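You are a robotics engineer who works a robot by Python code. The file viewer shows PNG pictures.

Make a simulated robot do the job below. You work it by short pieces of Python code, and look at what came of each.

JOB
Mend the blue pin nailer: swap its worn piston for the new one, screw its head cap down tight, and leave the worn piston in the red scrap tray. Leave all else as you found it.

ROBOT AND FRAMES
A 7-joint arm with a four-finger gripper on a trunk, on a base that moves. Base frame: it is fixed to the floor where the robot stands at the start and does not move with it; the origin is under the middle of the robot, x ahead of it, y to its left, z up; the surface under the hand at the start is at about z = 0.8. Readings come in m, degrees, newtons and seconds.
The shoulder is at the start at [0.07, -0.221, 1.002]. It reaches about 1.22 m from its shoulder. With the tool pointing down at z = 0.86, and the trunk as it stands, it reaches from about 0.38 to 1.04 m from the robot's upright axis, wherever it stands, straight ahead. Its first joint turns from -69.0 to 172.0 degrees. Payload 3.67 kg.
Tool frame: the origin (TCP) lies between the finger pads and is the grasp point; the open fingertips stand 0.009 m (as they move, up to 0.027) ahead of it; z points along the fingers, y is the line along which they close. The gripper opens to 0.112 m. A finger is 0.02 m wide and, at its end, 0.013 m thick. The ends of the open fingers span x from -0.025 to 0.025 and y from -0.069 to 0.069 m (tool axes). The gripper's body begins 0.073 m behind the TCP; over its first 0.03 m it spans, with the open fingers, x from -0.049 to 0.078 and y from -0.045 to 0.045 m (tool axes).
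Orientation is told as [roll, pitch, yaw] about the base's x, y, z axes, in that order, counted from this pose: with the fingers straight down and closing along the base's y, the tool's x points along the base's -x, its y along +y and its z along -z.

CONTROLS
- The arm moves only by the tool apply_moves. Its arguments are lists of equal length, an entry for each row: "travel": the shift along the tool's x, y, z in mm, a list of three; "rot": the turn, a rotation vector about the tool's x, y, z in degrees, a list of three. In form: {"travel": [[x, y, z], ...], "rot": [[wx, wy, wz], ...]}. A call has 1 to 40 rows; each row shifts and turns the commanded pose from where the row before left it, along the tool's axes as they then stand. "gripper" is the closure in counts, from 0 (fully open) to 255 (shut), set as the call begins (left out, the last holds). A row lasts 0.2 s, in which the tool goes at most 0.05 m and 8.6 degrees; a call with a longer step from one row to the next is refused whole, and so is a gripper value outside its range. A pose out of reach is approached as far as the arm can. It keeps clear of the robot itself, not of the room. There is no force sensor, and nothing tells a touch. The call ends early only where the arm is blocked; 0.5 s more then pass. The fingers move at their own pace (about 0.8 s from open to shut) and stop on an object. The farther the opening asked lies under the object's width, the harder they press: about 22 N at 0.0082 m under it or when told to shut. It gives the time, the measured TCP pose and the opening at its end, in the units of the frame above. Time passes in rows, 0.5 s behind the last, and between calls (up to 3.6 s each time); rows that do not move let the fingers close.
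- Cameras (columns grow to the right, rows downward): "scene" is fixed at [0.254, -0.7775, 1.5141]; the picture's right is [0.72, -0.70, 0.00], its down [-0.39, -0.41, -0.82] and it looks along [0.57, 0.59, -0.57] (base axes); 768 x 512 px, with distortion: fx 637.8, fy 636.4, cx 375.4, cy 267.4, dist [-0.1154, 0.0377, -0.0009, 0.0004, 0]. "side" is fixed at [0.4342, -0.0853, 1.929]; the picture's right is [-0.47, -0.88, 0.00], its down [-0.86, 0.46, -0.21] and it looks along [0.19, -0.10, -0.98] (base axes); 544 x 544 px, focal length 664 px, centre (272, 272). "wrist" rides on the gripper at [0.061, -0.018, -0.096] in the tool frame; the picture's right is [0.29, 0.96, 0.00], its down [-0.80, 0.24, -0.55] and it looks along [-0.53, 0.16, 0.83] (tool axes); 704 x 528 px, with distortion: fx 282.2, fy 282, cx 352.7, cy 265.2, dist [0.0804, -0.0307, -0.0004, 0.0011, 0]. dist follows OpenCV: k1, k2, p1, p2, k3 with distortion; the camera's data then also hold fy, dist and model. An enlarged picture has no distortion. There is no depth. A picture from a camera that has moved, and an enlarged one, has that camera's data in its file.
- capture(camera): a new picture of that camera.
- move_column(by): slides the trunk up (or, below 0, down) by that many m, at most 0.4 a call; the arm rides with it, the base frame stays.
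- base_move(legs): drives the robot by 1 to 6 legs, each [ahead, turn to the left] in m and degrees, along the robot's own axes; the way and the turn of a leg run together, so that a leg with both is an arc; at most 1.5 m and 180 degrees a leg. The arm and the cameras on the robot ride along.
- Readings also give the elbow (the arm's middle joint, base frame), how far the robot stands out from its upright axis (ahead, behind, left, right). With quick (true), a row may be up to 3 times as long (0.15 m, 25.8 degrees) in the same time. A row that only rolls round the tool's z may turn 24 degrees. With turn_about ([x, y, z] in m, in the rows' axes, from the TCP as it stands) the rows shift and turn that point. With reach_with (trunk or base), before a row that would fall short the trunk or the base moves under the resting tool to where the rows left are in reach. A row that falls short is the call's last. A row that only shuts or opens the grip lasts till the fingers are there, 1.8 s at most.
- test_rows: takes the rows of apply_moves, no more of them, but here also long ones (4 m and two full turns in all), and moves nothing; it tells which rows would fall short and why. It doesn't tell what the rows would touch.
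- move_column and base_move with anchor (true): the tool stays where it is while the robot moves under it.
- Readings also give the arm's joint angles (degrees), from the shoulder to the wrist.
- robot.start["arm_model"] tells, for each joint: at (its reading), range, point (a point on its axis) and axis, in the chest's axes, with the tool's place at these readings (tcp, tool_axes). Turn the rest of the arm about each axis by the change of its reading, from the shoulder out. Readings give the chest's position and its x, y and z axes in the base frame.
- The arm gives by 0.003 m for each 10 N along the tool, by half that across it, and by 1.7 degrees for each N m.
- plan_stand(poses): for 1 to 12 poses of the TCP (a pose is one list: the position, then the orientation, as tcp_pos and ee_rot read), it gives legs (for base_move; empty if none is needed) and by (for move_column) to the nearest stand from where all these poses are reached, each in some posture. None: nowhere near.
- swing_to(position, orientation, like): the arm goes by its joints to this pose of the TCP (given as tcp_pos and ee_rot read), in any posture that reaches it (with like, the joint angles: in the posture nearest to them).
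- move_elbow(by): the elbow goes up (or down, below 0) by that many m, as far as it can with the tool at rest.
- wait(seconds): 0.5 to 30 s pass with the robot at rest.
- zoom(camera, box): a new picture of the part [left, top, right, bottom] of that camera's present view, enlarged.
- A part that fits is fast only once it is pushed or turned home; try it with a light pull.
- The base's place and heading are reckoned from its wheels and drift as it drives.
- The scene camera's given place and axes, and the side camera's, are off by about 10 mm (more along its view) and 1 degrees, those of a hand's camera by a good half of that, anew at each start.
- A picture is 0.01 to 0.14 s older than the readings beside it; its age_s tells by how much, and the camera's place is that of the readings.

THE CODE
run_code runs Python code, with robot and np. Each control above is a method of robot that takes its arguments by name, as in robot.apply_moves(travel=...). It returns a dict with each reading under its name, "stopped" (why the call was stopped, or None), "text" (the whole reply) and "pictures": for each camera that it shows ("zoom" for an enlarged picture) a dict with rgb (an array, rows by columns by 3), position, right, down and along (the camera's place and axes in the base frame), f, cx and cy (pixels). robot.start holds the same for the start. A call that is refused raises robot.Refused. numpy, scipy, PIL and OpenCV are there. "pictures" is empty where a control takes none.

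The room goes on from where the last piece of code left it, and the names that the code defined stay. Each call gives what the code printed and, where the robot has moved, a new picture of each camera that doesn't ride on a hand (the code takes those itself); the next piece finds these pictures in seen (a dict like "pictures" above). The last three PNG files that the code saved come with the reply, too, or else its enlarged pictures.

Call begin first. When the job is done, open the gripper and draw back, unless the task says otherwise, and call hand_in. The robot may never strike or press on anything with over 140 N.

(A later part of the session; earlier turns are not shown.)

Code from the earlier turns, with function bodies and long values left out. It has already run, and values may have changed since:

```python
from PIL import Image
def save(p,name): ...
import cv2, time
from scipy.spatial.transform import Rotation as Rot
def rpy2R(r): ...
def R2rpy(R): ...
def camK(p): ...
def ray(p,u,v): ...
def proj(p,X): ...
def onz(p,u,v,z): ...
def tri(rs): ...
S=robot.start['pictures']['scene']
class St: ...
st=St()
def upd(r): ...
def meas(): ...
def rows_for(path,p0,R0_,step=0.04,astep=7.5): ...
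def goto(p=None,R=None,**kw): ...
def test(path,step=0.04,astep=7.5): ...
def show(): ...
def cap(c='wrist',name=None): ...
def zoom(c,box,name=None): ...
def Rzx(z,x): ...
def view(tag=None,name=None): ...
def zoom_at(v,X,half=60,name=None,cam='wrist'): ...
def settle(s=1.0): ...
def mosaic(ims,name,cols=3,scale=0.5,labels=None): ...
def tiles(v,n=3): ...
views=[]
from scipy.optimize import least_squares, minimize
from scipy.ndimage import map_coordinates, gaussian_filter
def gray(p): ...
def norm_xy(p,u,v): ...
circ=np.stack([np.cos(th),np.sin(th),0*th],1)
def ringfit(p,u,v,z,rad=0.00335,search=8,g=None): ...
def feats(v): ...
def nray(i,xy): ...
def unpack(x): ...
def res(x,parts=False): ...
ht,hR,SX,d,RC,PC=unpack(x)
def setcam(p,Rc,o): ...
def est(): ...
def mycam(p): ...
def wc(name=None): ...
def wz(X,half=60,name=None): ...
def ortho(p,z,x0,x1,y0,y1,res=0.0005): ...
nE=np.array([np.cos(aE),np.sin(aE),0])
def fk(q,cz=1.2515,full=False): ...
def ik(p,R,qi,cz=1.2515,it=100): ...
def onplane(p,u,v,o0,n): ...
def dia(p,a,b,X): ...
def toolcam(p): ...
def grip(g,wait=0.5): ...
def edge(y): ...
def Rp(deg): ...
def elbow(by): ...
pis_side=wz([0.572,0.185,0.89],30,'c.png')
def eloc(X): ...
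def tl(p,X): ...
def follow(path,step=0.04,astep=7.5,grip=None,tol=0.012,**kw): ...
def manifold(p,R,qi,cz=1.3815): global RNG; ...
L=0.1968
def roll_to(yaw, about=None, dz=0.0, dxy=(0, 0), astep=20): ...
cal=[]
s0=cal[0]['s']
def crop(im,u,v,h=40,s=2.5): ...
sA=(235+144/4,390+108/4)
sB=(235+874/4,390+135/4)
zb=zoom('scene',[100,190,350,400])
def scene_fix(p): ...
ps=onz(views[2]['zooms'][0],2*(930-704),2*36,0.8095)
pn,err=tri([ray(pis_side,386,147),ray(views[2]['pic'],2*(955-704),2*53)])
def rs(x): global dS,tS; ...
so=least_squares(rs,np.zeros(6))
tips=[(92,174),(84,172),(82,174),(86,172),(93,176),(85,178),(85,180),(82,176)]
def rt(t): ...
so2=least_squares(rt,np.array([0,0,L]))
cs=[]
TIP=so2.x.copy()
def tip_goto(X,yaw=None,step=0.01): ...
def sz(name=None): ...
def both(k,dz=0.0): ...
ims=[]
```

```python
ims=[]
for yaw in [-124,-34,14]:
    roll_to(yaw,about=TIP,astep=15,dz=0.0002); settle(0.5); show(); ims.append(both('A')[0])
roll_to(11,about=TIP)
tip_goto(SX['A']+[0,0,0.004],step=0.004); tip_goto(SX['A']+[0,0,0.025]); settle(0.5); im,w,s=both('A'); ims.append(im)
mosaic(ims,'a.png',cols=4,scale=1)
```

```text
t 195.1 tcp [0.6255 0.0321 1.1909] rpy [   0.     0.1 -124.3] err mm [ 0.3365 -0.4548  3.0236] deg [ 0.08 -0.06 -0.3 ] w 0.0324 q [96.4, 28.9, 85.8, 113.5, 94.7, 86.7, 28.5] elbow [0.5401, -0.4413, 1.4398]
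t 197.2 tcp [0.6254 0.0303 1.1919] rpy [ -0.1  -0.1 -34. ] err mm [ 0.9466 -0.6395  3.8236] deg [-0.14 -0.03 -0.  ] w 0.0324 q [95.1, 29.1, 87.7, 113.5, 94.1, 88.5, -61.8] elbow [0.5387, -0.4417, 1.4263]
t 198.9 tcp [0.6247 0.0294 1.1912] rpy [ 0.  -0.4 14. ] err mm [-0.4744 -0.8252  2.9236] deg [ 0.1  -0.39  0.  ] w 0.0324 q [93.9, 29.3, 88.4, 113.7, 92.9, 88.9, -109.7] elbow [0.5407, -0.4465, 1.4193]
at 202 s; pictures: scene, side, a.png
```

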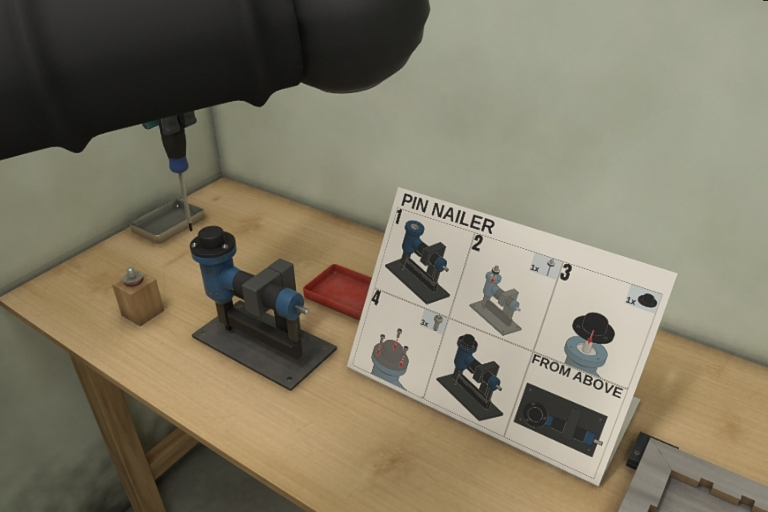

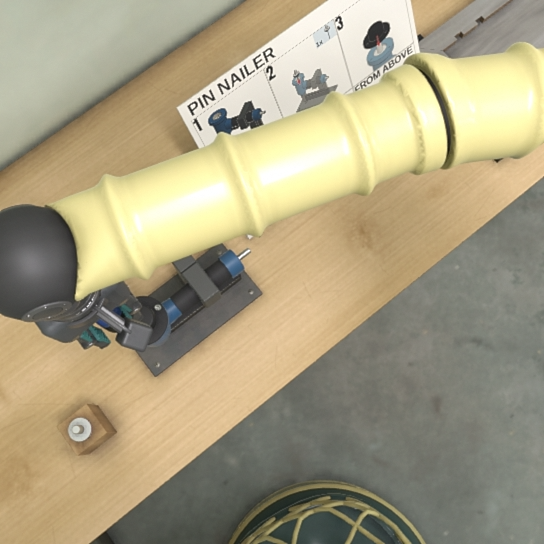

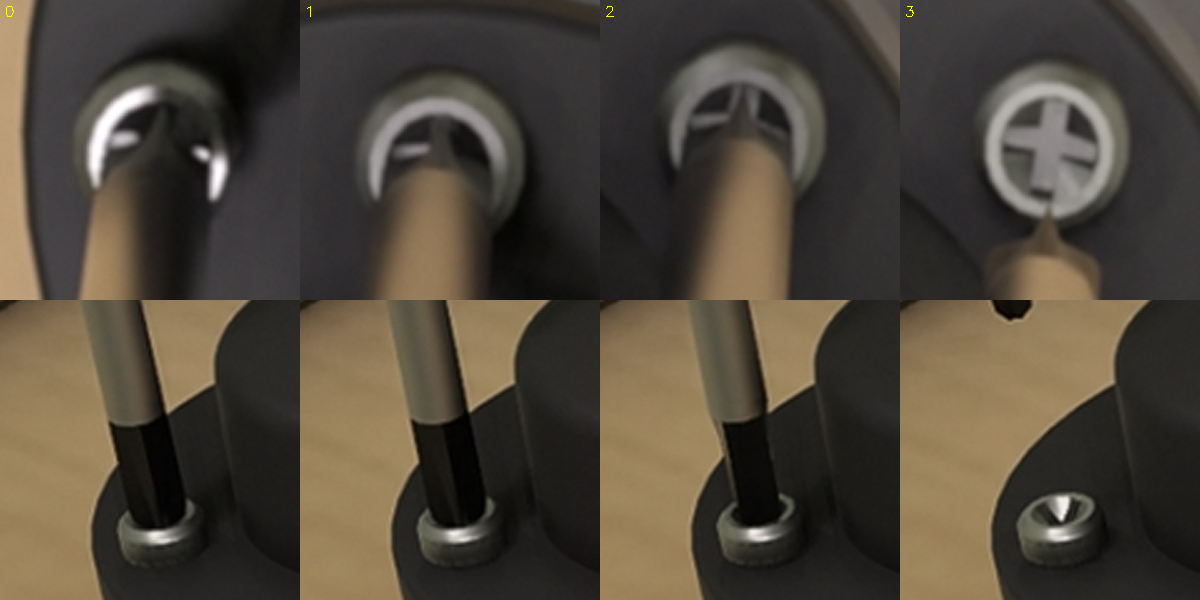

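```python
def cross_angle(w,Xtop,depth=0.0033):
    Xf=Xtop-[0,0,depth]; res_=0.00005
    o=ortho(w,Xf[2],Xf[0]-.004,Xf[0]+.004,Xf[1]-.004,Xf[1]+.004,res_)
    g=gaussian_filter(np.log(cv2.cvtColor(o,cv2.COLOR_RGB2GRAY).astype(float)+10),2.0)
    gr,gc=np.gradient(g); gx,gy=-gr,-gc
    n=g.shape[0]; yy,xx=np.mgrid[:n,:g.shape[1]]; rr=np.hypot(yy-80,xx-80)*res_
    m=(rr<0.0019); mag=np.minimum(np.hypot(gx,gy),np.percentile(np.hypot(gx,gy)[m],90)); ang=np.arctan2(gy,gx)
    zc=(mag[m]**2*np.exp(4j*ang[m])).sum()/(mag[m]**2).sum()
    return np.degrees(np.angle(zc))/4,abs(zc),o
def find_screw(k,h,search=14):
    X=SX[k]+[0,0,h]; w=wz(X,59); uv=proj(w,X)[0]
    q,s_,E=ringfit(w,*uv,X[2],rad=0.00323,search=search); Xm=onz(w,q[0],q[1],X[2])
    an,cf,o=cross_angle(w,Xm)
    return dict(w=w,q=q,score=s_,X=Xm,ang=an,conf=cf,o=o,d=(Xm-X)*1000)
sref=sz()
def head_height(k,s,hmax=0.016,hmin=-0.002):
    # slide the picture of the head's top (from the first view) up the screw's axis
    g0=gray(cal[0]['s']); g=gray(s); p0=scene_fix(cal[0]['s']); u0=proj(p0,SX[k])[0]
    T=cv2.getRectSubPix(g0.astype(np.float32),(27,23),(float(u0[0]),float(u0[1]+4))); best=[]
    for h in np.arange(hmin,hmax,0.0001):
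        u=proj(s,SX[k]+[0,0,h])[0]
        for du in (-2,-1,0,1,2):
            Pq=cv2.getRectSubPix(g.astype(np.float32),(27,23),(float(u[0]+du),float(u[1]+4)))
            best.append((cv2.matchTemplate(Pq,T,cv2.TM_CCOEFF_NORMED)[0,0],h,du))
    return max(best)
print(head_height('A',sref),head_height('B',sref))
f=find_screw('A',0.0005); print({k:v for k,v in f.items() if k not in('w','o')})
for c in cal: print(c['yaw'],cross_angle(c['w'],c['A'])[:2])
H={'A':0.0005,'B':0.,'C':0.}; NS={'A':1,'B':0,'C':0}
```

```text
(np.float32(0.99194825), np.float64(0.000700000000000001), 0) (np.float32(0.9743222), np.float64(0.00010000000000000113), 0)
{'q': array([350.4057, 256.0916,   1.0036]), 'score': np.float64(1.2776329970284435), 'X': array([0.6255, 0.0313, 0.9965]), 'ang': np.float64(18.54039417314355), 'conf': np.float64(0.6128701726117278), 'd': array([-0.1227, -0.0855,  0.    ])}
-80 (np.float64(18.345096097593625), np.float64(0.6050658829648156))
10 (np.float64(17.460790169561584), np.float64(0.6546771926276233))
55 (np.float64(17.660257032136325), np.float64(0.5954784965681199))
-35 (np.float64(18.174576828771478), np.float64(0.5889187513625587))
-125 (np.float64(17.11384077336622), np.float64(0.6532185718673386))
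-170 (np.float64(17.229520911644812), np.float64(0.5907814830251636))
-215 (np.float64(17.01110562551996), np.float64(0.6037992445630946))
-260 (np.float64(18.18061032587964), np.float64(0.5883597073962187))
at 202 s; pictures: 433_zoom.png, 434_zoom.png
```

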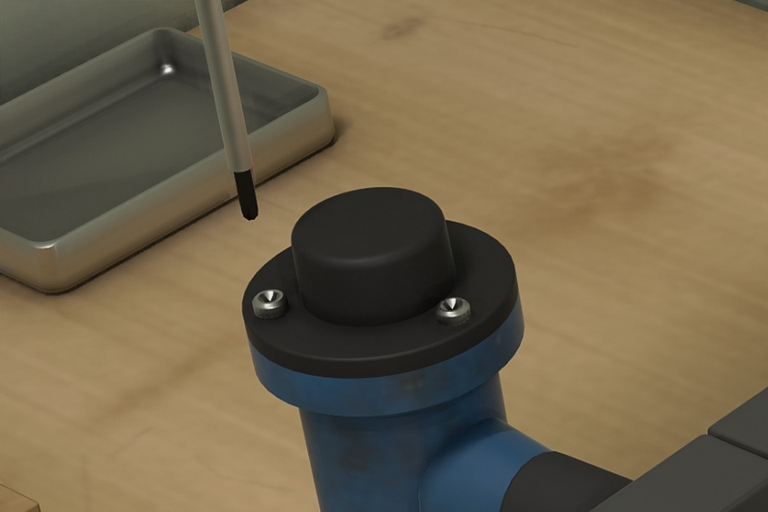

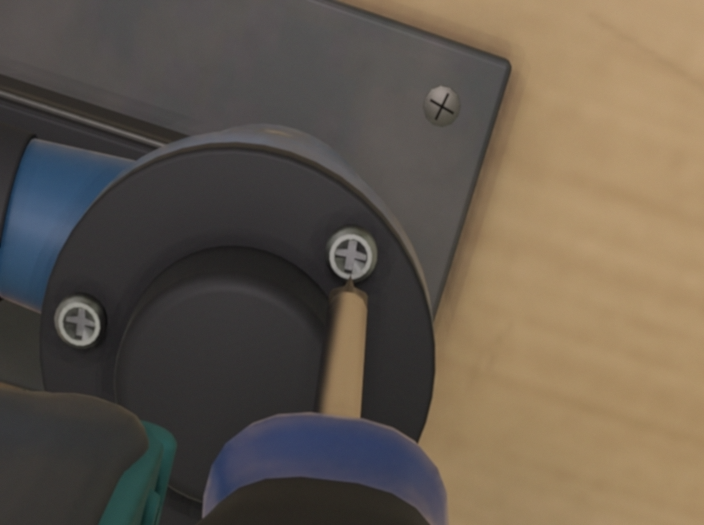

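```python
BIT=5.5; ANG={'A':18.5,'B':17.7,'C':17.7}; OFF={k:np.zeros(3) for k in 'ABC'}
def yaw_for(ang,lo):  # the first yaw at or above lo at which the blades match the cross
    return lo+(ang-BIT-lo)%90
def unscrew_stroke(k,press=0.006,turn=270):
    X=SX[k]+OFF[k]+[0,0,H[k]]
    y0=yaw_for(ANG[k],-265)
    tip_goto(X+[0,0,0.025],y0); tip_goto(X+[0,0,0.003]); settle(0.5); tip_goto(X-[0,0,press],step=0.003); settle(0.5)
    im1=both(k,H[k])[0]; z0=st.r['tcp_pos'][2]
    roll_to(y0+turn+1,about=TIP,astep=15,dz=0.0008*turn/360); settle(0.5); z1=st.r['tcp_pos'][2]
    im2=both(k,H[k])[0]
    roll_to(y0+turn,about=TIP)
    tip_goto(X+[0,0,0.007],step=0.003); settle(0.5); s=sz()
    us=proj(s,X+[0,0,0.008])[0]; c3=crop(s['rgb'],us[0],us[1],h=60,s=2.5)
    hh=head_height(k,s) if k!='C' else (1,H[k]+0.0008*turn/360,0)
    NS[k]+=1
    return X,[im1,im2],c3,hh,(z0+0-TIP[2]-X[2],z1-TIP[2]-X[2])
def run_unscrew(k,n):
    ims=[]
    for i in range(n):
        X,im,c3,hh,zz=unscrew_stroke(k); dh=hh[1]-H[k]
        if hh[0]<0.8 or not 0.0003<dh<0.0009:
            print('unexpected',k,NS[k],hh,zz); ims+=im+[c3]; break
        H[k]=hh[1]
        tip_goto(X+[0,0,0.025]); settle(0.5); f=find_screw(k,H[k]); 
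        print(k,NS[k],'h',round(H[k]*1000,2),round(float(hh[0]),2),'seat',np.round(np.array(zz)*1000,1),'ang',round(f['ang'],1),round(f['conf'],2),'d',f['d'].round(2),round(f['score'],2),'w',st.r['gripper_width'])
        ims+=im+[np.vstack([crop(f['w']['rgb'],*f['q'][:2],h=50,s=3),c3])]
        if f['conf']<0.35 or f['score']<0.8: print('poor look'); break
        ANG[k]=f['ang']
    mosaic(ims,'a.png',cols=9,scale=0.55)
H['A']=0.0006
t0=time.time(); run_unscrew('A',3); print(time.time()-t0)
```

```text
A 2 h 1.3 0.98 seat [-3.2 -3.1] ang 20.2 0.62 d [-0.15 -0.91  0.  ] 1.26 w 0.0324
A 3 h 1.9 0.98 seat [-3.  -1.9] ang 20.8 0.61 d [-0.89 -0.65  0.  ] 1.24 w 0.0324
unexpected A 4 (np.float32(0.73348707), np.float64(0.0025000000000000022), 0) (np.float64(0.00012356355930409624), np.float64(2.356355930410725e-05))
76.44187808036804
at 246 s; pictures: scene, side, a.png
```

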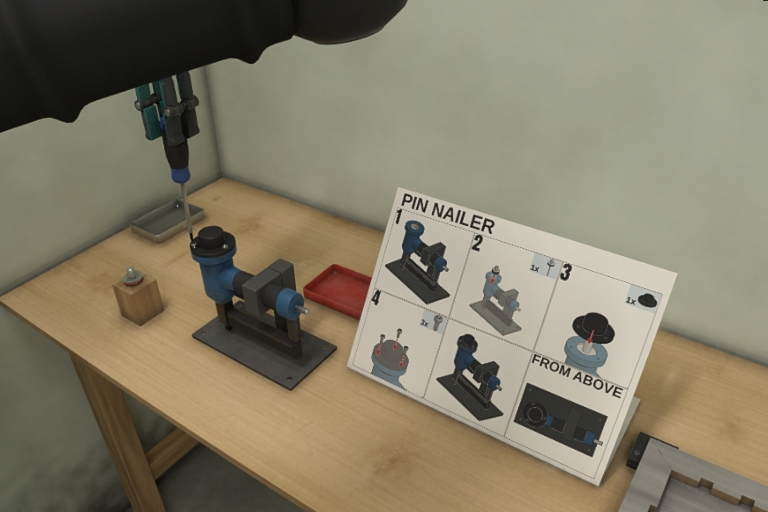

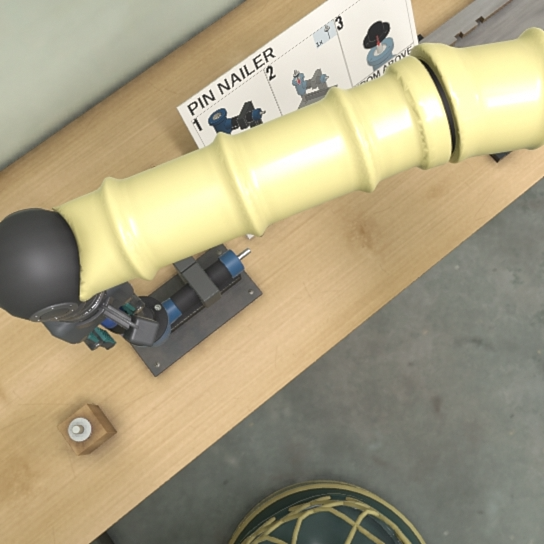

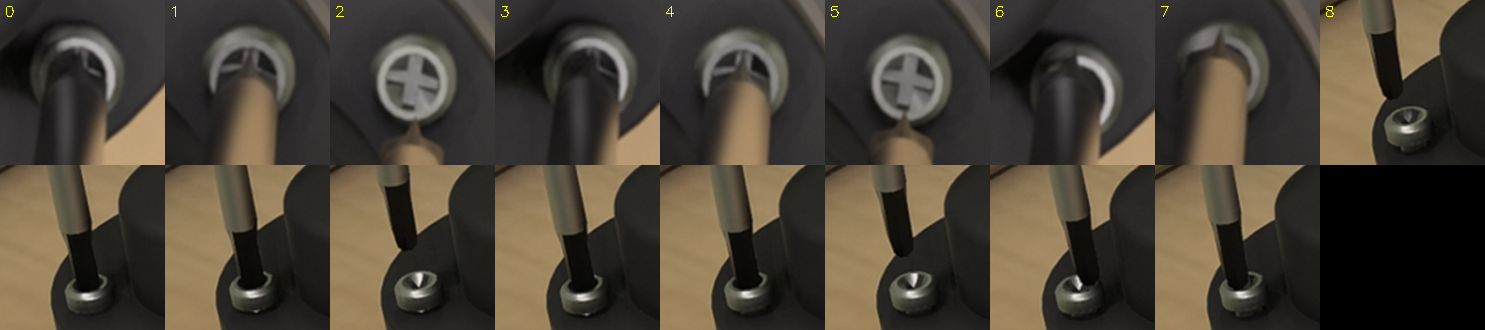

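```python
H['A']=0.0025
tip_goto(SX['A']+[0,0,0.030]); settle(0.7); show()
f=find_screw('A',H['A']); print({k:v for k,v in f.items() if k not in('w','o')})
def tipview(w,t=None):
    t=TIP if t is None else t
    p=toolcam(w); uv=proj(p,t)[0]; im=crop(w['rgb'],uv[0],uv[1],h=37.5,s=6)
    for zz,rr in [(0,0.0001),(-0.004,0.0031),(-0.016,0.0031)]:
        for q in proj(p,t+[0,0,zz]+circ[::3]*rr): cv2.circle(im,tuple(np.round(225+(q-uv)*6).astype(int).tolist()),1,(255,0,0),-1)
    return im
mosaic([tipview(cal[1]['w']),tipview(f['w']),crop(f['w']['rgb'],*f['q'][:2],h=37.5,s=6)],'a.png',cols=3,scale=1)
s=sz('b.png'); print(proj(s,st.p+st.R@TIP))
```

```text
t 247.8 tcp [0.6267 0.029  1.2231] rpy [ 0.  -0.1 15.2] err mm [ 1.4982 -1.2152 -1.5764] deg [ 0.03 -0.1  -0.14] w 0.0324 q [102.8, 29.0, 83.3, 113.2, 100.1, 85.1, -112.0] elbow [0.5303, -0.4412, 1.4791]
{'q': array([350.4238, 256.5615,   1.0053]), 'score': np.float64(1.0419813506076292), 'X': array([0.6258, 0.0306, 0.9985]), 'ang': np.float64(18.83674924391332), 'conf': np.float64(0.5872547831690184), 'd': array([ 0.2076, -0.751 ,  0.    ])}
[[250.3779 200.2182]]
at 248 s; pictures: scene, side, a.png, b.png
```

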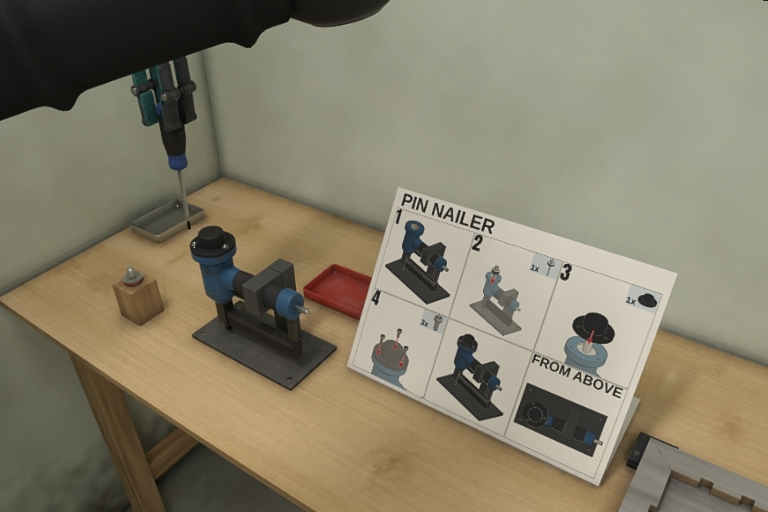

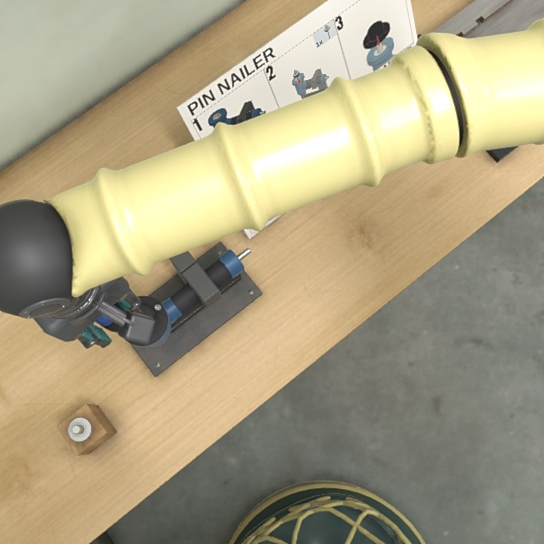

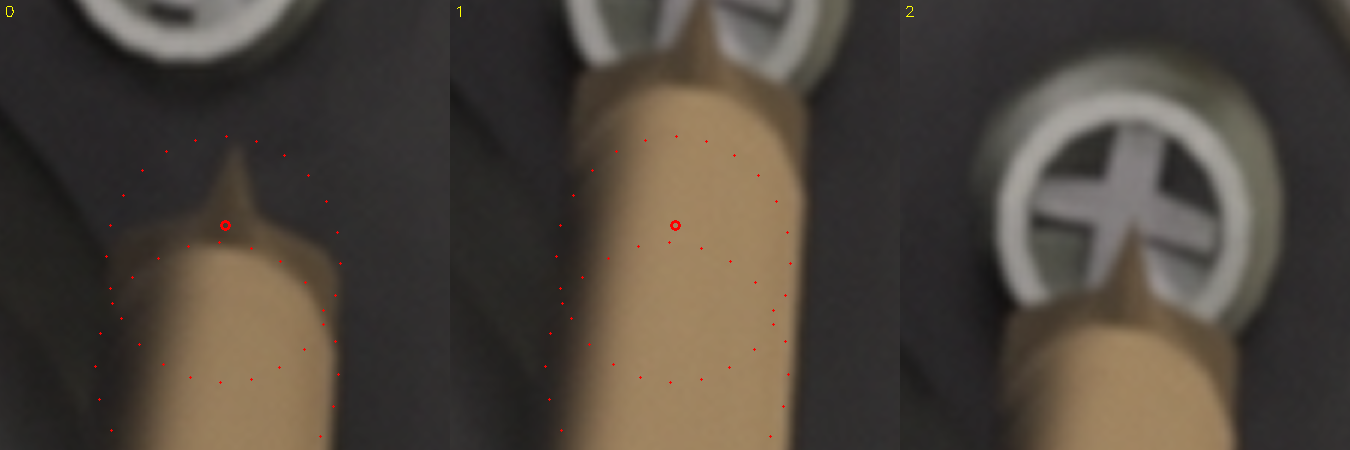

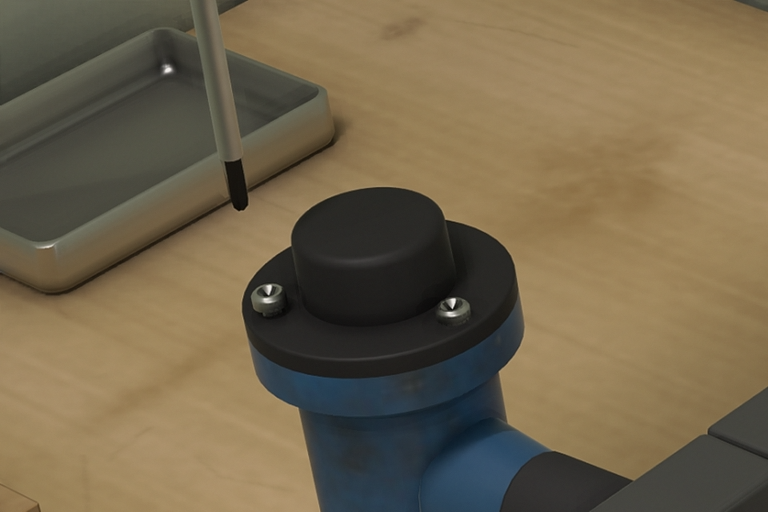

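```python
# template of the tip, from the calibration view at yaw 10
TIP0=TIP.copy(); G=np.array([0.0,0.0,0.015])
wt=cal[1]['w']; uv0=proj(toolcam(wt),TIP0)[0]
def feat(rgb):
    r=rgb.astype(np.float32); return gaussian_filter(r[...,0]-r[...,2],0.7)+0.25*gaussian_filter(r.mean(2),0.7)
TT=cv2.getRectSubPix(feat(wt['rgb']),(57,61),(float(uv0[0]),float(uv0[1]+13)))
def tip_from(w):
    R=cv2.matchTemplate(feat(w['rgb']),TT,cv2.TM_CCOEFF_NORMED)
    p=toolcam(w); ue=proj(p,TIP)[0]; c=np.round(ue+[0,13]-[28,30]).astype(int)
    sub=R[c[1]-45:c[1]+46,c[0]-35:c[0]+36]; j,i=np.unravel_index(sub.argmax(),sub.shape); j+=c[1]-45;i+=c[0]-35
    sp=lambda a,b,c_:(a-c_)/(2*(a-2*b+c_))
    u=i+sp(R[j,i-1],R[j,i],R[j,i+1])+28; v=j+sp(R[j-1,i],R[j,i],R[j+1,i])+30-13
    return onz(p,u,v,TIP[2]),float(R[j,i])
print(tip_from(f['w']),tip_from(cal[1]['w']),tip_from(cal[3]['w']))
def Rtool(yaw):
    u=(TIP-G)/np.linalg.norm(TIP-G); ax=np.cross([0,0,1.],u)
    return rpy2R([0,0,yaw])@Rot.from_rotvec(ax).as_matrix().T
def tip_path(X1,yaw1,astep=8,step=0.01):
    X0=st.p+st.R@TIP; y0=st.yaw; X1=np.array(X1,float)
    n=int(max(1,np.ceil(abs(yaw1-y0)/astep),np.ceil(np.linalg.norm(X1-X0)/step)))
    path=[]
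    for i in range(1,n+1):
        R=Rtool(y0+(yaw1-y0)*i/n); path.append((X0+(X1-X0)*i/n-R@TIP,R))
    follow(path,astep=8.5); st.yaw=yaw1
def tip_goto(X,yaw=None,step=0.01): tip_path(X,st.yaw if yaw is None else yaw,step=step)
def tip_now(): return st.p+st.R@TIP
CC=np.array([0.6526,0.0221,0.996])
def measure_tip():
    global TIP
    X=tip_now()
    if X[2]<CC[2]+0.028: tip_goto([X[0],X[1],CC[2]+0.030])
    if abs(st.yaw-12)>25: roll_to(12,about=TIP)
    tip_goto(CC+[0,0,0.032]); settle(0.5)
    w=wz(tip_now(),59); t,sc=tip_from(w)
    if sc<0.8: save(w,'b.png'); raise RuntimeError(f'tip not found {t} {sc}')
    TIP=t; return w,sc
TIP=tip_from(f['w'])[0]
w,sc=measure_tip(); print(TIP*1000,sc)
Image.fromarray(tipview(w)).save('a.png')
```

```text
(array([0.0033, 0.0002, 0.1987]), 0.9613075256347656) (array([-0.0007,  0.001 ,  0.1987]), 0.9996042847633362) (array([-0.0008,  0.0003,  0.1987]), 0.975722074508667)
[ -2.2341   0.8022 198.7246] 0.9207587838172913
at 250 s; pictures: scene, side, a.png
```

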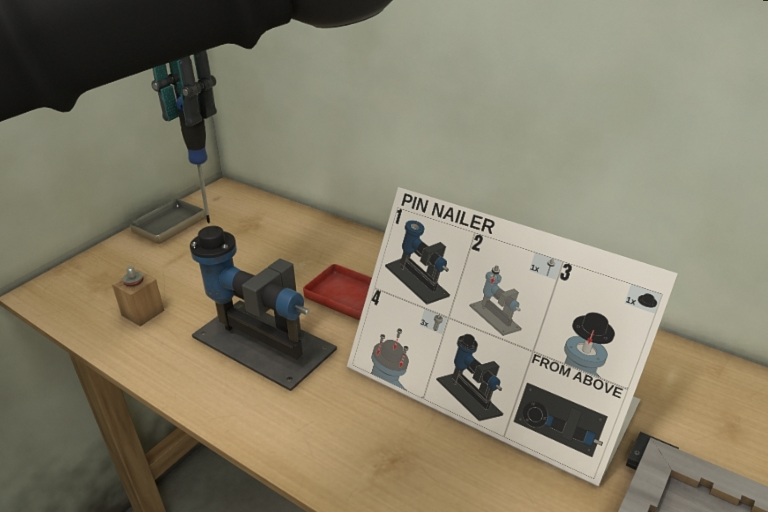

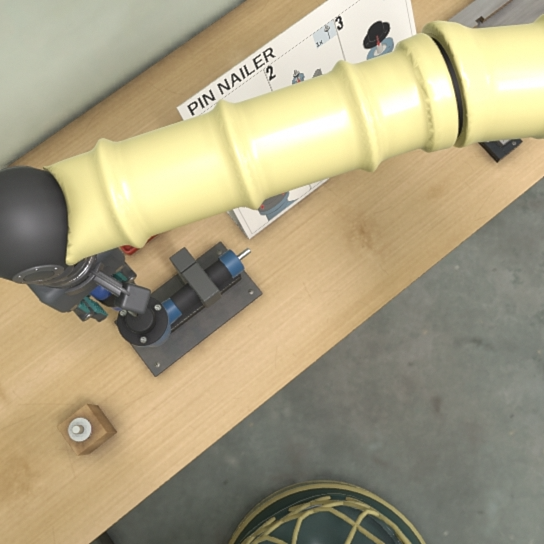

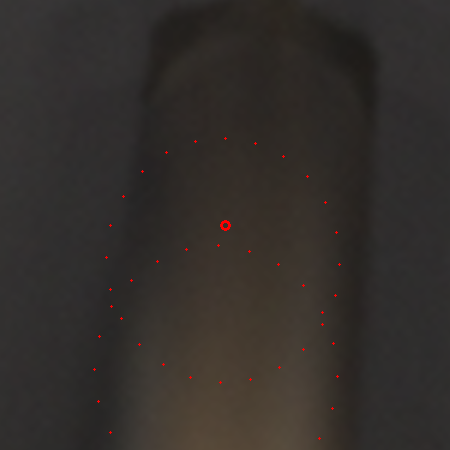

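```python
TIP=tip_from(f['w'])[0]
MS=CC+np.array([-0.0315,-0.005,0.032])
def measure_tip():
    global TIP
    X=tip_now()
    if X[2]<CC[2]+0.028: tip_goto([X[0],X[1],CC[2]+0.032])
    if abs(st.yaw-12)>15: roll_to(12,about=TIP)
    tip_goto(MS,step=0.02); settle(0.5)
    w=wz(tip_now(),59); t,sc=tip_from(w)
    if sc<0.93: save(w,'b.png'); raise RuntimeError(f'tip not found {t} {sc}')
    TIP=t; return w,sc
w,sc=measure_tip(); print(TIP*1000,sc); tv=tipview(w)
def rel_screw(k,h,search=14):
    # where the screw's top lies from the tip, in the base's axes, as the hand camera sees both
    X=SX[k]+[0,0,h]; w=wz(X,59); uv=proj(w,X)[0]
    q,s_,E=ringfit(w,*uv,X[2],rad=0.00323,search=search); Xm=onz(w,q[0],q[1],X[2])
    d=Xm-(w['P']+w['R']@TIP); d[2]=0
    return d,s_,w,q
def engage(k,y0,press,log):
    X=SX[k]+OFF[k]+[0,0,H[k]]
    tip_goto([X[0],X[1],CC[2]+0.032],step=0.02); roll_to(y0,about=TIP)
    for attempt in range(3):
        tip_goto(X+[0,0,0.004]); settle(0.5)
        for it in range(3):
            d,s_,w,q=rel_screw(k,H[k]); log.append(f'd{(d[:2]*1000).round(1)}/{s_:.2f}')
            if s_<0.45 or np.linalg.norm(d)>0.003: save(w,'b.png'); raise RuntimeError('screw not found '+str(log))
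            if np.linalg.norm(d)<0.0006: break
            X=X+d*0.9; tip_goto(X+[0,0,0.004]); settle(0.5)
        tip_goto(X-[0,0,press],step=0.003); settle(0.5)
        seat=st.r['tcp_pos'][2]+(st.R@TIP)[2]-X[2]; log.append(f'seat {seat*1000:.1f}')
        if seat<-0.0016: break
    else: raise RuntimeError('no seat '+str(log))
    OFF[k]=OFF[k]+0.5*((X-SX[k])*[1,1,0]-OFF[k])
    return X
def unscrew_stroke(k,press=0.0055,turn=270):
    log=[]; y0=yaw_for(ANG[k],-266); X=engage(k,y0,press,log)
    im1=both(k,H[k])[0]
    tip_goto(tip_now()+[0,0,0.0008*turn/360],y0+turn); settle(0.5); z1=st.r['tcp_pos'][2]+(st.R@TIP)[2]-X[2]; log.append(f'end {z1*1000:.1f}')
    im2=both(k,H[k])[0]
    tip_goto(X+[0,0,0.009],step=0.003); settle(0.5); s=sz()
    us=proj(s,X+[0,0,0.008])[0]; c3=crop(s['rgb'],us[0],us[1],h=60,s=2.5)
    hh=head_height(k,s) if k!='C' else (1,H[k]+0.0008*turn/360,0)
    NS[k]+=1
    return X,[im1,im2],c3,hh,log
def run_unscrew(k,n):
    ims=[]
    try:
      for i in range(n):
        X,im,c3,hh,log=unscrew_stroke(k); dh=hh[1]-H[k]
        if hh[0]<0.7 or not 0.0003<dh<0.0009:
            print('unexpected',k,NS[k],hh,log); ims+=im+[c3]; break
        H[k]=hh[1]
        tip_goto(X+[0,0,0.028]); settle(0.5); f=find_screw(k,H[k])
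        ims+=im+[np.vstack([crop(f['w']['rgb'],*f['q'][:2],h=50,s=3),c3])]
        measure_tip()
        print(k,NS[k],'h',round(H[k]*1000,2),round(float(hh[0]),2),*log,'ang',round(f['ang'],1),round(f['conf'],2),round(f['score'],2),'tip',(TIP[:2]*1000).round(1))
        if f['conf']<0.35 or f['score']<0.8: print('poor look'); break
        ANG[k]=f['ang']
    finally:
      if ims: mosaic(ims,'a.png',cols=9,scale=0.55)
ANG['A']=18.8
Image.fromarray(tv).save('c.png')
run_unscrew('A',2)
```

```text
[  3.4289   0.0293 198.7246] 0.9797487258911133
A 5 h 3.1 0.99 d[-0.7  0.9]/0.81 d[ 0.3 -0. ]/0.87 seat -3.7 end -4.6 ang 19.0 0.6 1.27 tip [ 3.8 -0.2]
A 6 h 3.7 0.98 d[-1.4  0.1]/0.84 d[-0.2  0.6]/0.81 d[-0.5 -0.6]/0.81 seat -3.5 end -3.4 ang 20.4 0.59 1.24 tip [ 3.8 -0.4]
at 294 s; pictures: scene, side, c.png, a.png
```

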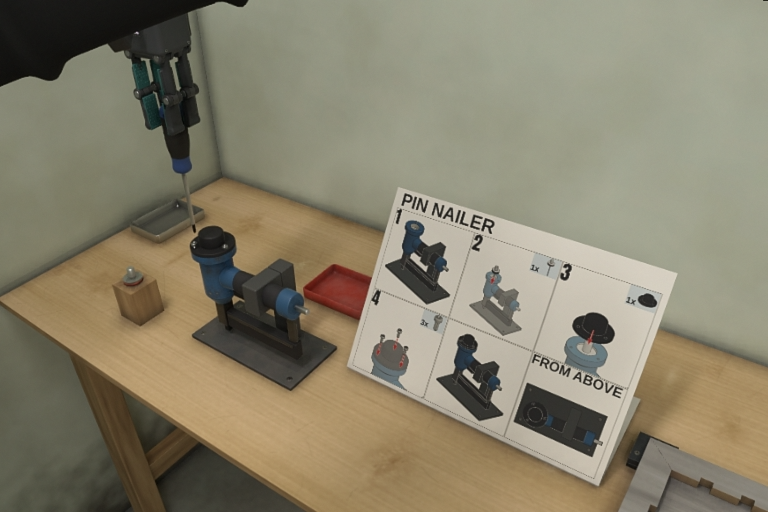

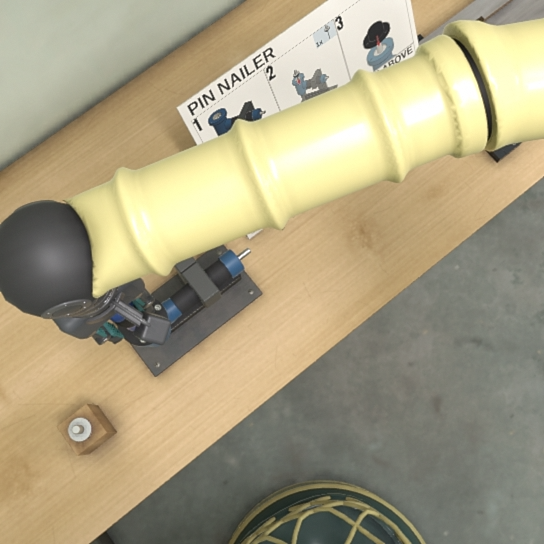

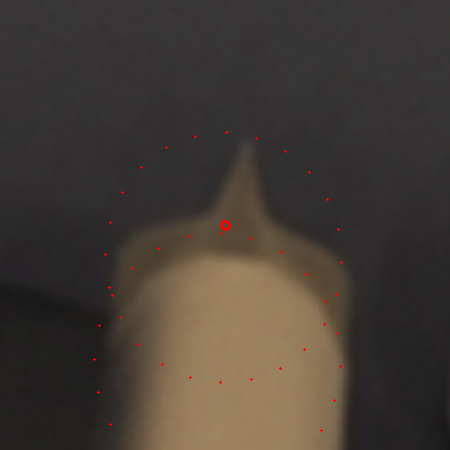

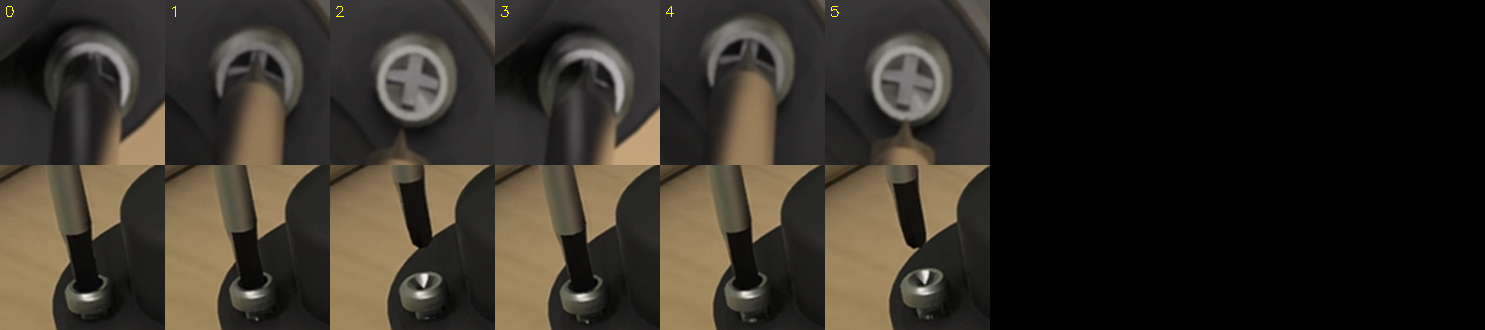

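```python
t0=time.time(); run_unscrew('A',5); print(time.time()-t0); show(); s=sz('b.png')
```

```text
A 7 h 4.1 0.94 d[-2.2 -0.6]/0.94 d[0.4 0.4]/0.81 d[ 0.8 -0. ]/0.82 seat -3.5 end -3.1 ang 26.8 0.57 1.22 tip [ 4.6 -0.7]
unexpected A 8 (np.float32(0.88938147), np.float64(0.004300000000000003), 0) ['d[ 0.2 -0.4]/0.83', 'seat -3.3', 'end -3.3']
65.2742063999176
t 335.2 tcp [0.6254 0.031  1.2052] rpy [-0.1 -1.4 21. ] err mm [ 1.794  -0.5582 -2.6299] deg [-0.3  -0.09 -0.26] w 0.032 q [109.0, 27.6, 74.0, 114.1, 101.4, 76.5, -117.9] elbow [0.5299, -0.4315, 1.5265]
at 335 s; pictures: scene, side, a.png, b.png
```

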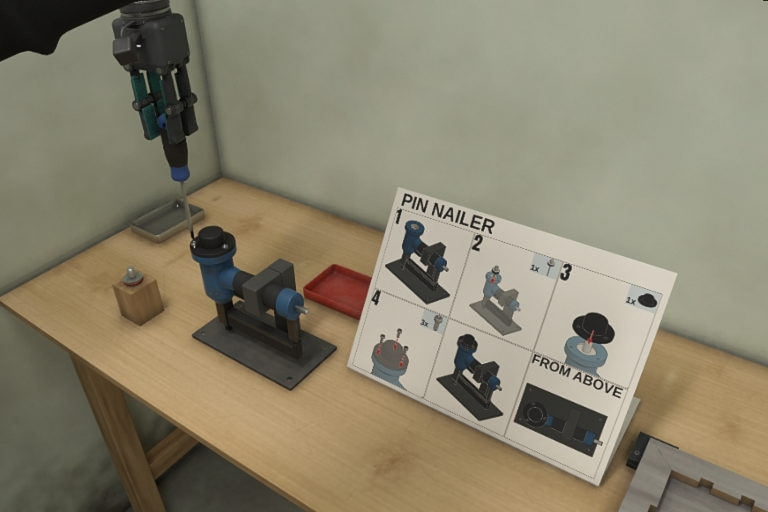

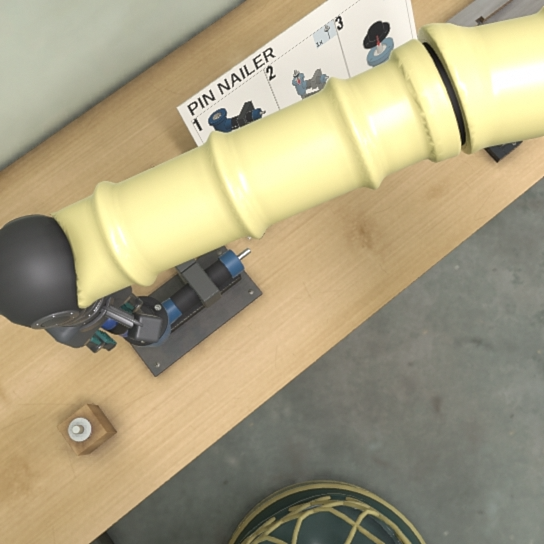

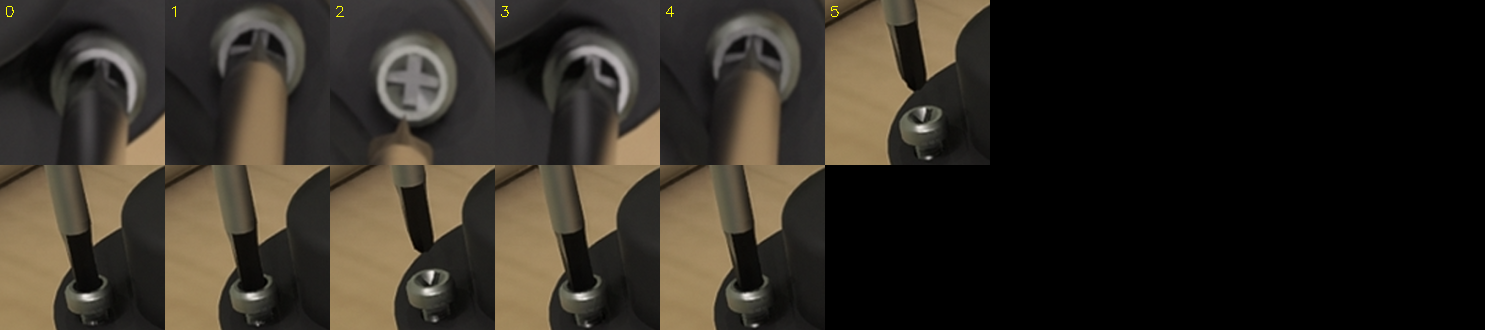

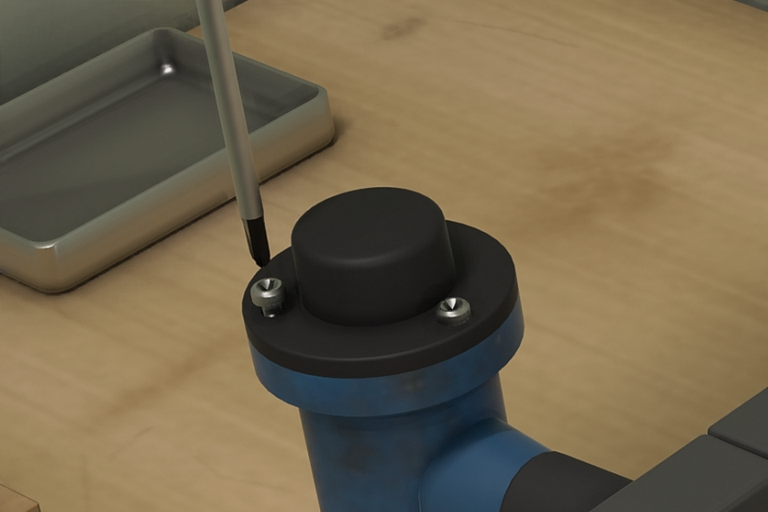

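```python
H['A']=0.0042
measure_tip(); print(TIP*1000); show()
elbow(-0.07); settle(); show()
def unscrew_stroke(k,press=0.0055,turn=270):
    global TIP
    log=[]; y0=yaw_for(ANG[k],-266); X=engage(k,y0,press,log)
    im1=both(k,H[k])[0]
    X1=tip_now()+[0,0,0.0008*turn/360]; T0=TIP.copy()
    if H[k]<0.0028: TIP=TIP-np.array([np.clip(TIP[0]*0.4,-0.0012,0.0012),0,0])   # coax the tip back towards the hand's axis
    tip_goto(X1,y0+turn); TIP=T0; tip_goto(X1)
    settle(0.5); z1=st.r['tcp_pos'][2]+(st.R@TIP)[2]-X[2]; log.append(f'end {z1*1000:.1f}')
    im2=both(k,H[k])[0]
    tip_goto(X+[0,0,0.011],step=0.003); settle(0.5); s=sz()
    us=proj(s,X+[0,0,0.008])[0]; c3=crop(s['rgb'],us[0],us[1],h=60,s=2.5)
    hh=head_height(k,s) if k!='C' else (1,H[k]+0.0008*turn/360,0)
    NS[k]+=1
    return X,[im1,im2],c3,hh,log
OFF['B']=OFF['A'].copy(); OFF['C']=OFF['A'].copy(); print(OFF)
tip_goto(SX['B']+[0,0,0.032]); settle(0.5); f=find_screw('B',0); print(f['ang'],f['conf'],f['d']); ANG['B']=f['ang']
run_unscrew('B',3)
```

```text
[  4.9968  -0.6921 198.7246]
t 337.2 tcp [0.6229 0.0162 1.2249] rpy [-0.1 -1.5 21. ] err mm [ 2.1272 -0.7127 -1.8781] deg [-0.27 -0.18 -0.27] w 0.032 q [109.6, 29.6, 75.4, 115.1, 102.2, 78.2, -118.8] elbow [0.515, -0.4487, 1.5307]
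t 338.1 tcp [0.6235 0.0161 1.2242] rpy [-0.2 -1.4 21. ] err mm [ 2.7272 -0.8127 -2.5781] deg [-0.4  -0.12 -0.27] w 0.032 q [101.9, 30.8, 84.1, 115.1, 98.0, 85.4, -117.5] elbow [0.5258, -0.4542, 1.4761]
t 339.1 tcp [0.6233 0.0164 1.2241] rpy [-0.1 -1.5 20.9] err mm [ 2.5272 -0.5127 -2.6781] deg [-0.27 -0.18 -0.37] w 0.032 q [101.9, 30.8, 84.1, 115.1, 98.0, 85.3, -117.5] elbow [0.5258, -0.4542, 1.4761]
{'A': array([-0.0017,  0.0004,  0.    ]), 'B': array([-0.0017,  0.0004,  0.    ]), 'C': array([-0.0017,  0.0004,  0.    ])}
17.22384451825868 0.5274172869225088 [-1.7765 -0.1705  0.    ]
B 1 h 0.7 0.98 d[-1.   0.5]/0.72 d[ 1.1 -0.1]/0.87 d[-0.8 -0.2]/0.73 seat -4.2 end -2.7 ang 19.9 0.56 1.21 tip [ 4.1 -1. ]
B 2 h 1.3 0.98 d[-0.2 -0.1]/0.80 seat -4.9 end -3.0 ang 23.4 0.51 1.19 tip [ 2.7 -0.9]
B 3 h 1.9 0.89 d[ 1.  -2.5]/0.92 d[-0.5  0.8]/0.67 d[ 0.5 -0. ]/0.84 seat -3.3 end -2.2 ang 27.7 0.55 1.14 tip [ 3.2 -1.3]
at 408 s; pictures: scene, side, a.png
```

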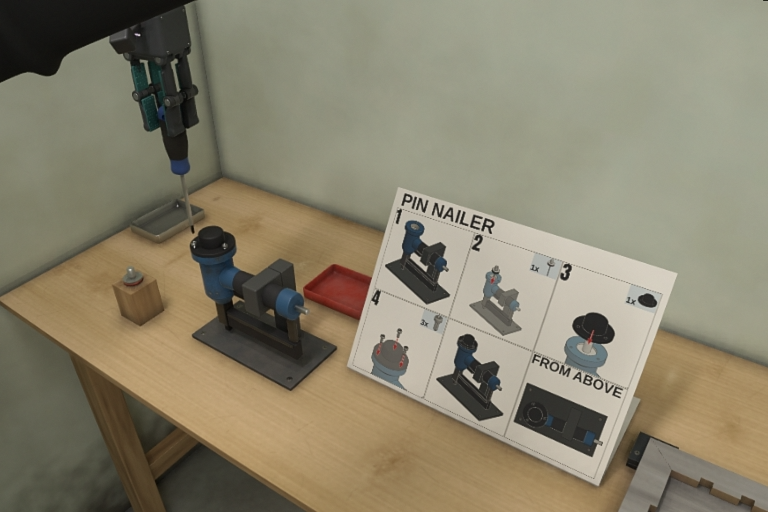

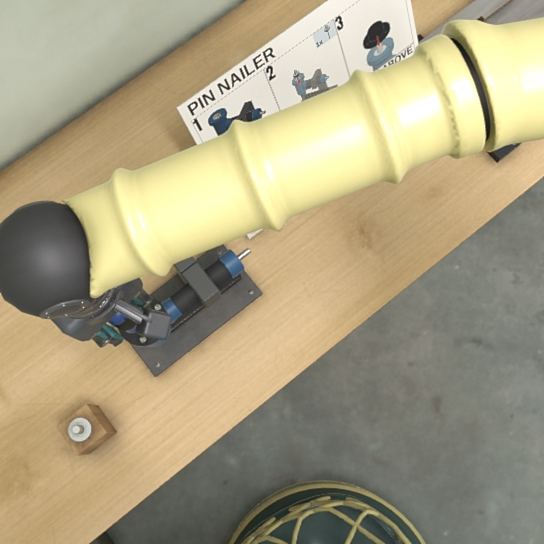

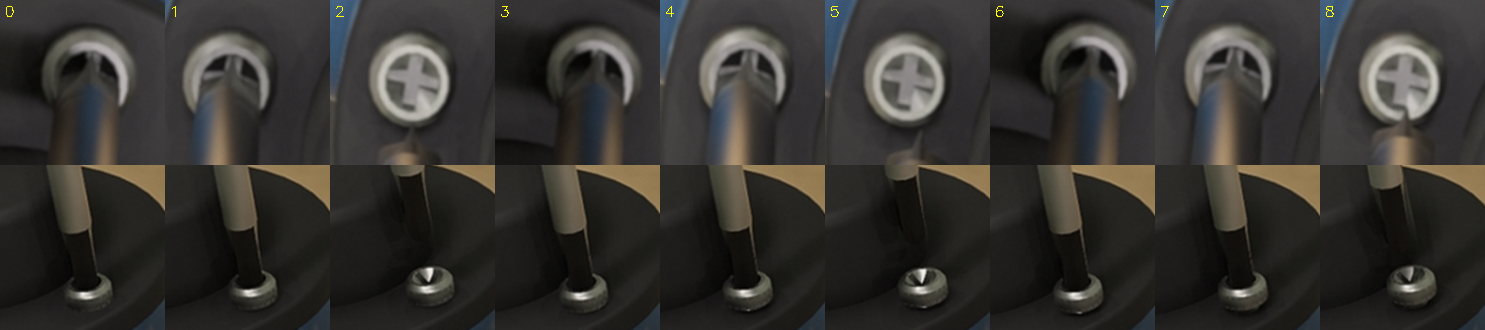

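```python
def sync(g=0.4):
    pm,Rm=meas(); d=(pm-st.p)*g; st.p=st.p+d
    rv=Rot.from_matrix(Rm@st.R.T).as_rotvec()*g*0.6; st.R=Rot.from_rotvec(rv).as_matrix()@st.R
    return d
settle(0.5); show(); sync(0.8)
for k in 'ABC': OFF[k]=np.zeros(3)
_mt=measure_tip
def measure_tip():
    r=_mt(); sync(); return r
measure_tip(); show()
BIT=8.5
run_unscrew('B',5); show()
```

```text
t 408.8 tcp [0.6232 0.0194 1.2216] rpy [ 0.2 -1.1 17.7] err mm [ 2.284   2.437  -5.1444] deg [ 0.   -0.28 -0.24] w 0.032 q [108.2, 29.7, 77.1, 114.8, 102.2, 79.6, -115.5] elbow [0.5161, -0.4485, 1.5155]
t 410.4 tcp [0.6205 0.0149 1.2252] rpy [ 0.2 -1.1 17.7] err mm [-0.2328 -1.2113 -0.9323] deg [-0.12 -0.13 -0.18] w 0.032 q [108.6, 30.1, 77.2, 115.1, 102.5, 79.8, -115.5] elbow [0.5165, -0.4499, 1.5193]
B 4 h 2.5 0.95 d[1.1 0.4]/0.82 d[0.2 0. ]/0.83 seat -3.6 end -3.7 ang 28.6 0.56 1.2 tip [ 3.  -1.5]
B 5 h 3.1 0.94 d[-0.5  1.1]/0.76 d[-0.6 -0.2]/0.72 d[-0.3 -0.4]/0.70 seat -3.1 end -3.1 ang 29.5 0.56 1.2 tip [ 2.3 -2. ]
B 6 h 3.7 0.93 d[ 0.5 -1.4]/0.84 d[ 0.4 -1.3]/0.83 d[-0.1  0.6]/0.81 seat -3.8 end -3.4 ang 30.1 0.57 1.21 tip [ 2.2 -2.1]
B 7 h 4.2 0.94 d[ 0.4 -1.3]/0.77 d[0.4 0.6]/0.78 d[-0.4 -0.3]/0.69 seat -2.4 end -2.1 ang 30.2 0.57 1.22 tip [ 2.2 -2.2]
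unexpected B 8 (np.float32(0.8656492), np.float64(0.0039000000000000024), -2) ['d[-1.7  1.9]/0.76', 'd[-0.7 -1.1]/0.85', 'd[0.4 0.3]/0.78', 'seat -4.8', 'end -4.8']
t 520.9 tcp [ 0.6575 -0.0053  1.2085] rpy [ 0.8 -0.6 21.7] err mm [ 1.08    0.7054 -1.4327] deg [ 0.07  0.11 -0.02] w 0.0317 q [113.2, 29.7, 68.3, 111.3, 105.7, 73.3, -126.2] elbow [0.5056, -0.4519, 1.5499]
at 521 s; pictures: scene, side, a.png
```

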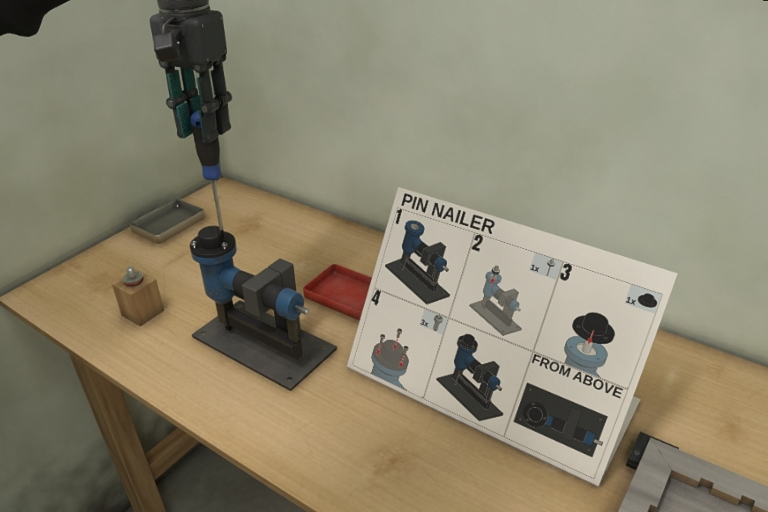

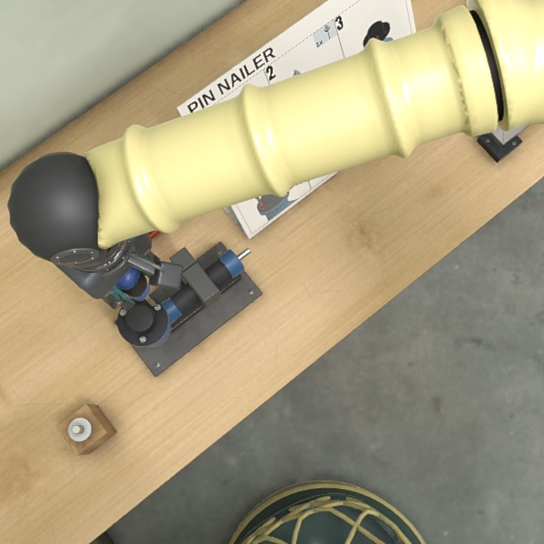

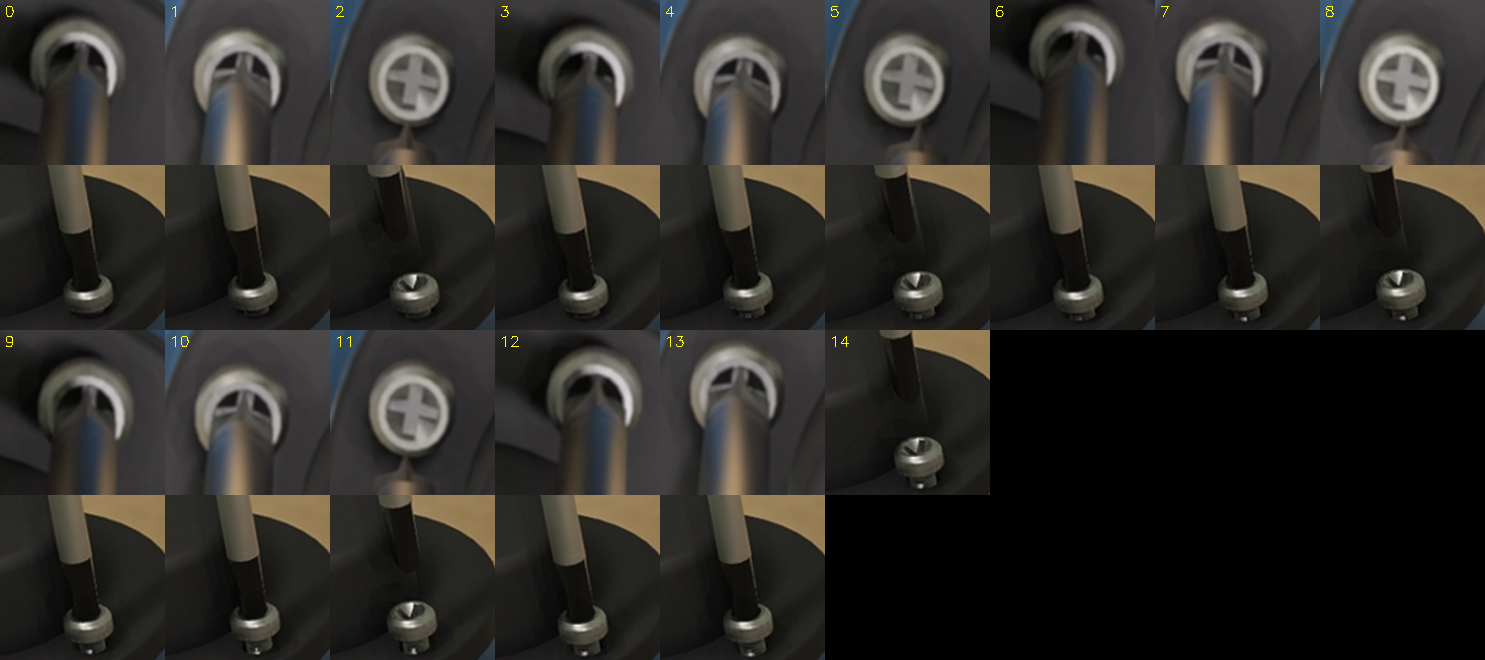

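```python
H['B']=0.0041
measure_tip(); print(TIP*1000)
elbow(-0.06); settle(); sync()
tip_goto(SX['C']+[0,0,0.034]); settle(0.5); f=find_screw('C',0); print(f['ang'],f['conf'],f['d'],f['score']); save(f['w'],'b.png')
ANG['C']=17.7
run_unscrew('C',2); show()
```

```text
[  1.4571  -2.5043 198.7246]
t 524.6 tcp [0.621  0.0162 1.224 ] rpy [ 0.8 -0.7 21.7] err mm [-0.0422 -0.3189 -1.5693] deg [ 0.09 -0.01 -0.02] w 0.0317 q [106.6, 30.3, 78.9, 114.7, 101.8, 80.8, -119.6] elbow [0.5193, -0.4524, 1.5068]
18.667955833783132 0.5767025424670139 [0.5436 0.3623 0.    ] 1.2965228763167842
C 1 h 0.6 1.0 d[-1.  -2.5]/1.18 d[-0.6 -0.1]/0.76 d[0.  0.1]/0.89 seat -3.6 end -2.8 ang 19.2 0.62 1.32 tip [ 0.5 -2.9]
C 2 h 1.2 1.0 d[0.2 1.2]/0.75 d[-0.1  0.2]/0.91 seat -2.5 end -2.8 ang 21.6 0.6 1.32 tip [ 1.3 -3.4]
t 573.1 tcp [0.6228 0.0168 1.2263] rpy [ 1.  -0.3 10.7] err mm [ 1.0184 -0.0343 -0.2681] deg [ 0.08 -0.09 -0.01] w 0.0317 q [110.6, 29.4, 74.6, 114.4, 104.5, 77.4, -109.6] elbow [0.5125, -0.4473, 1.5336]
at 573 s; pictures: scene, side, b.png, a.png
```

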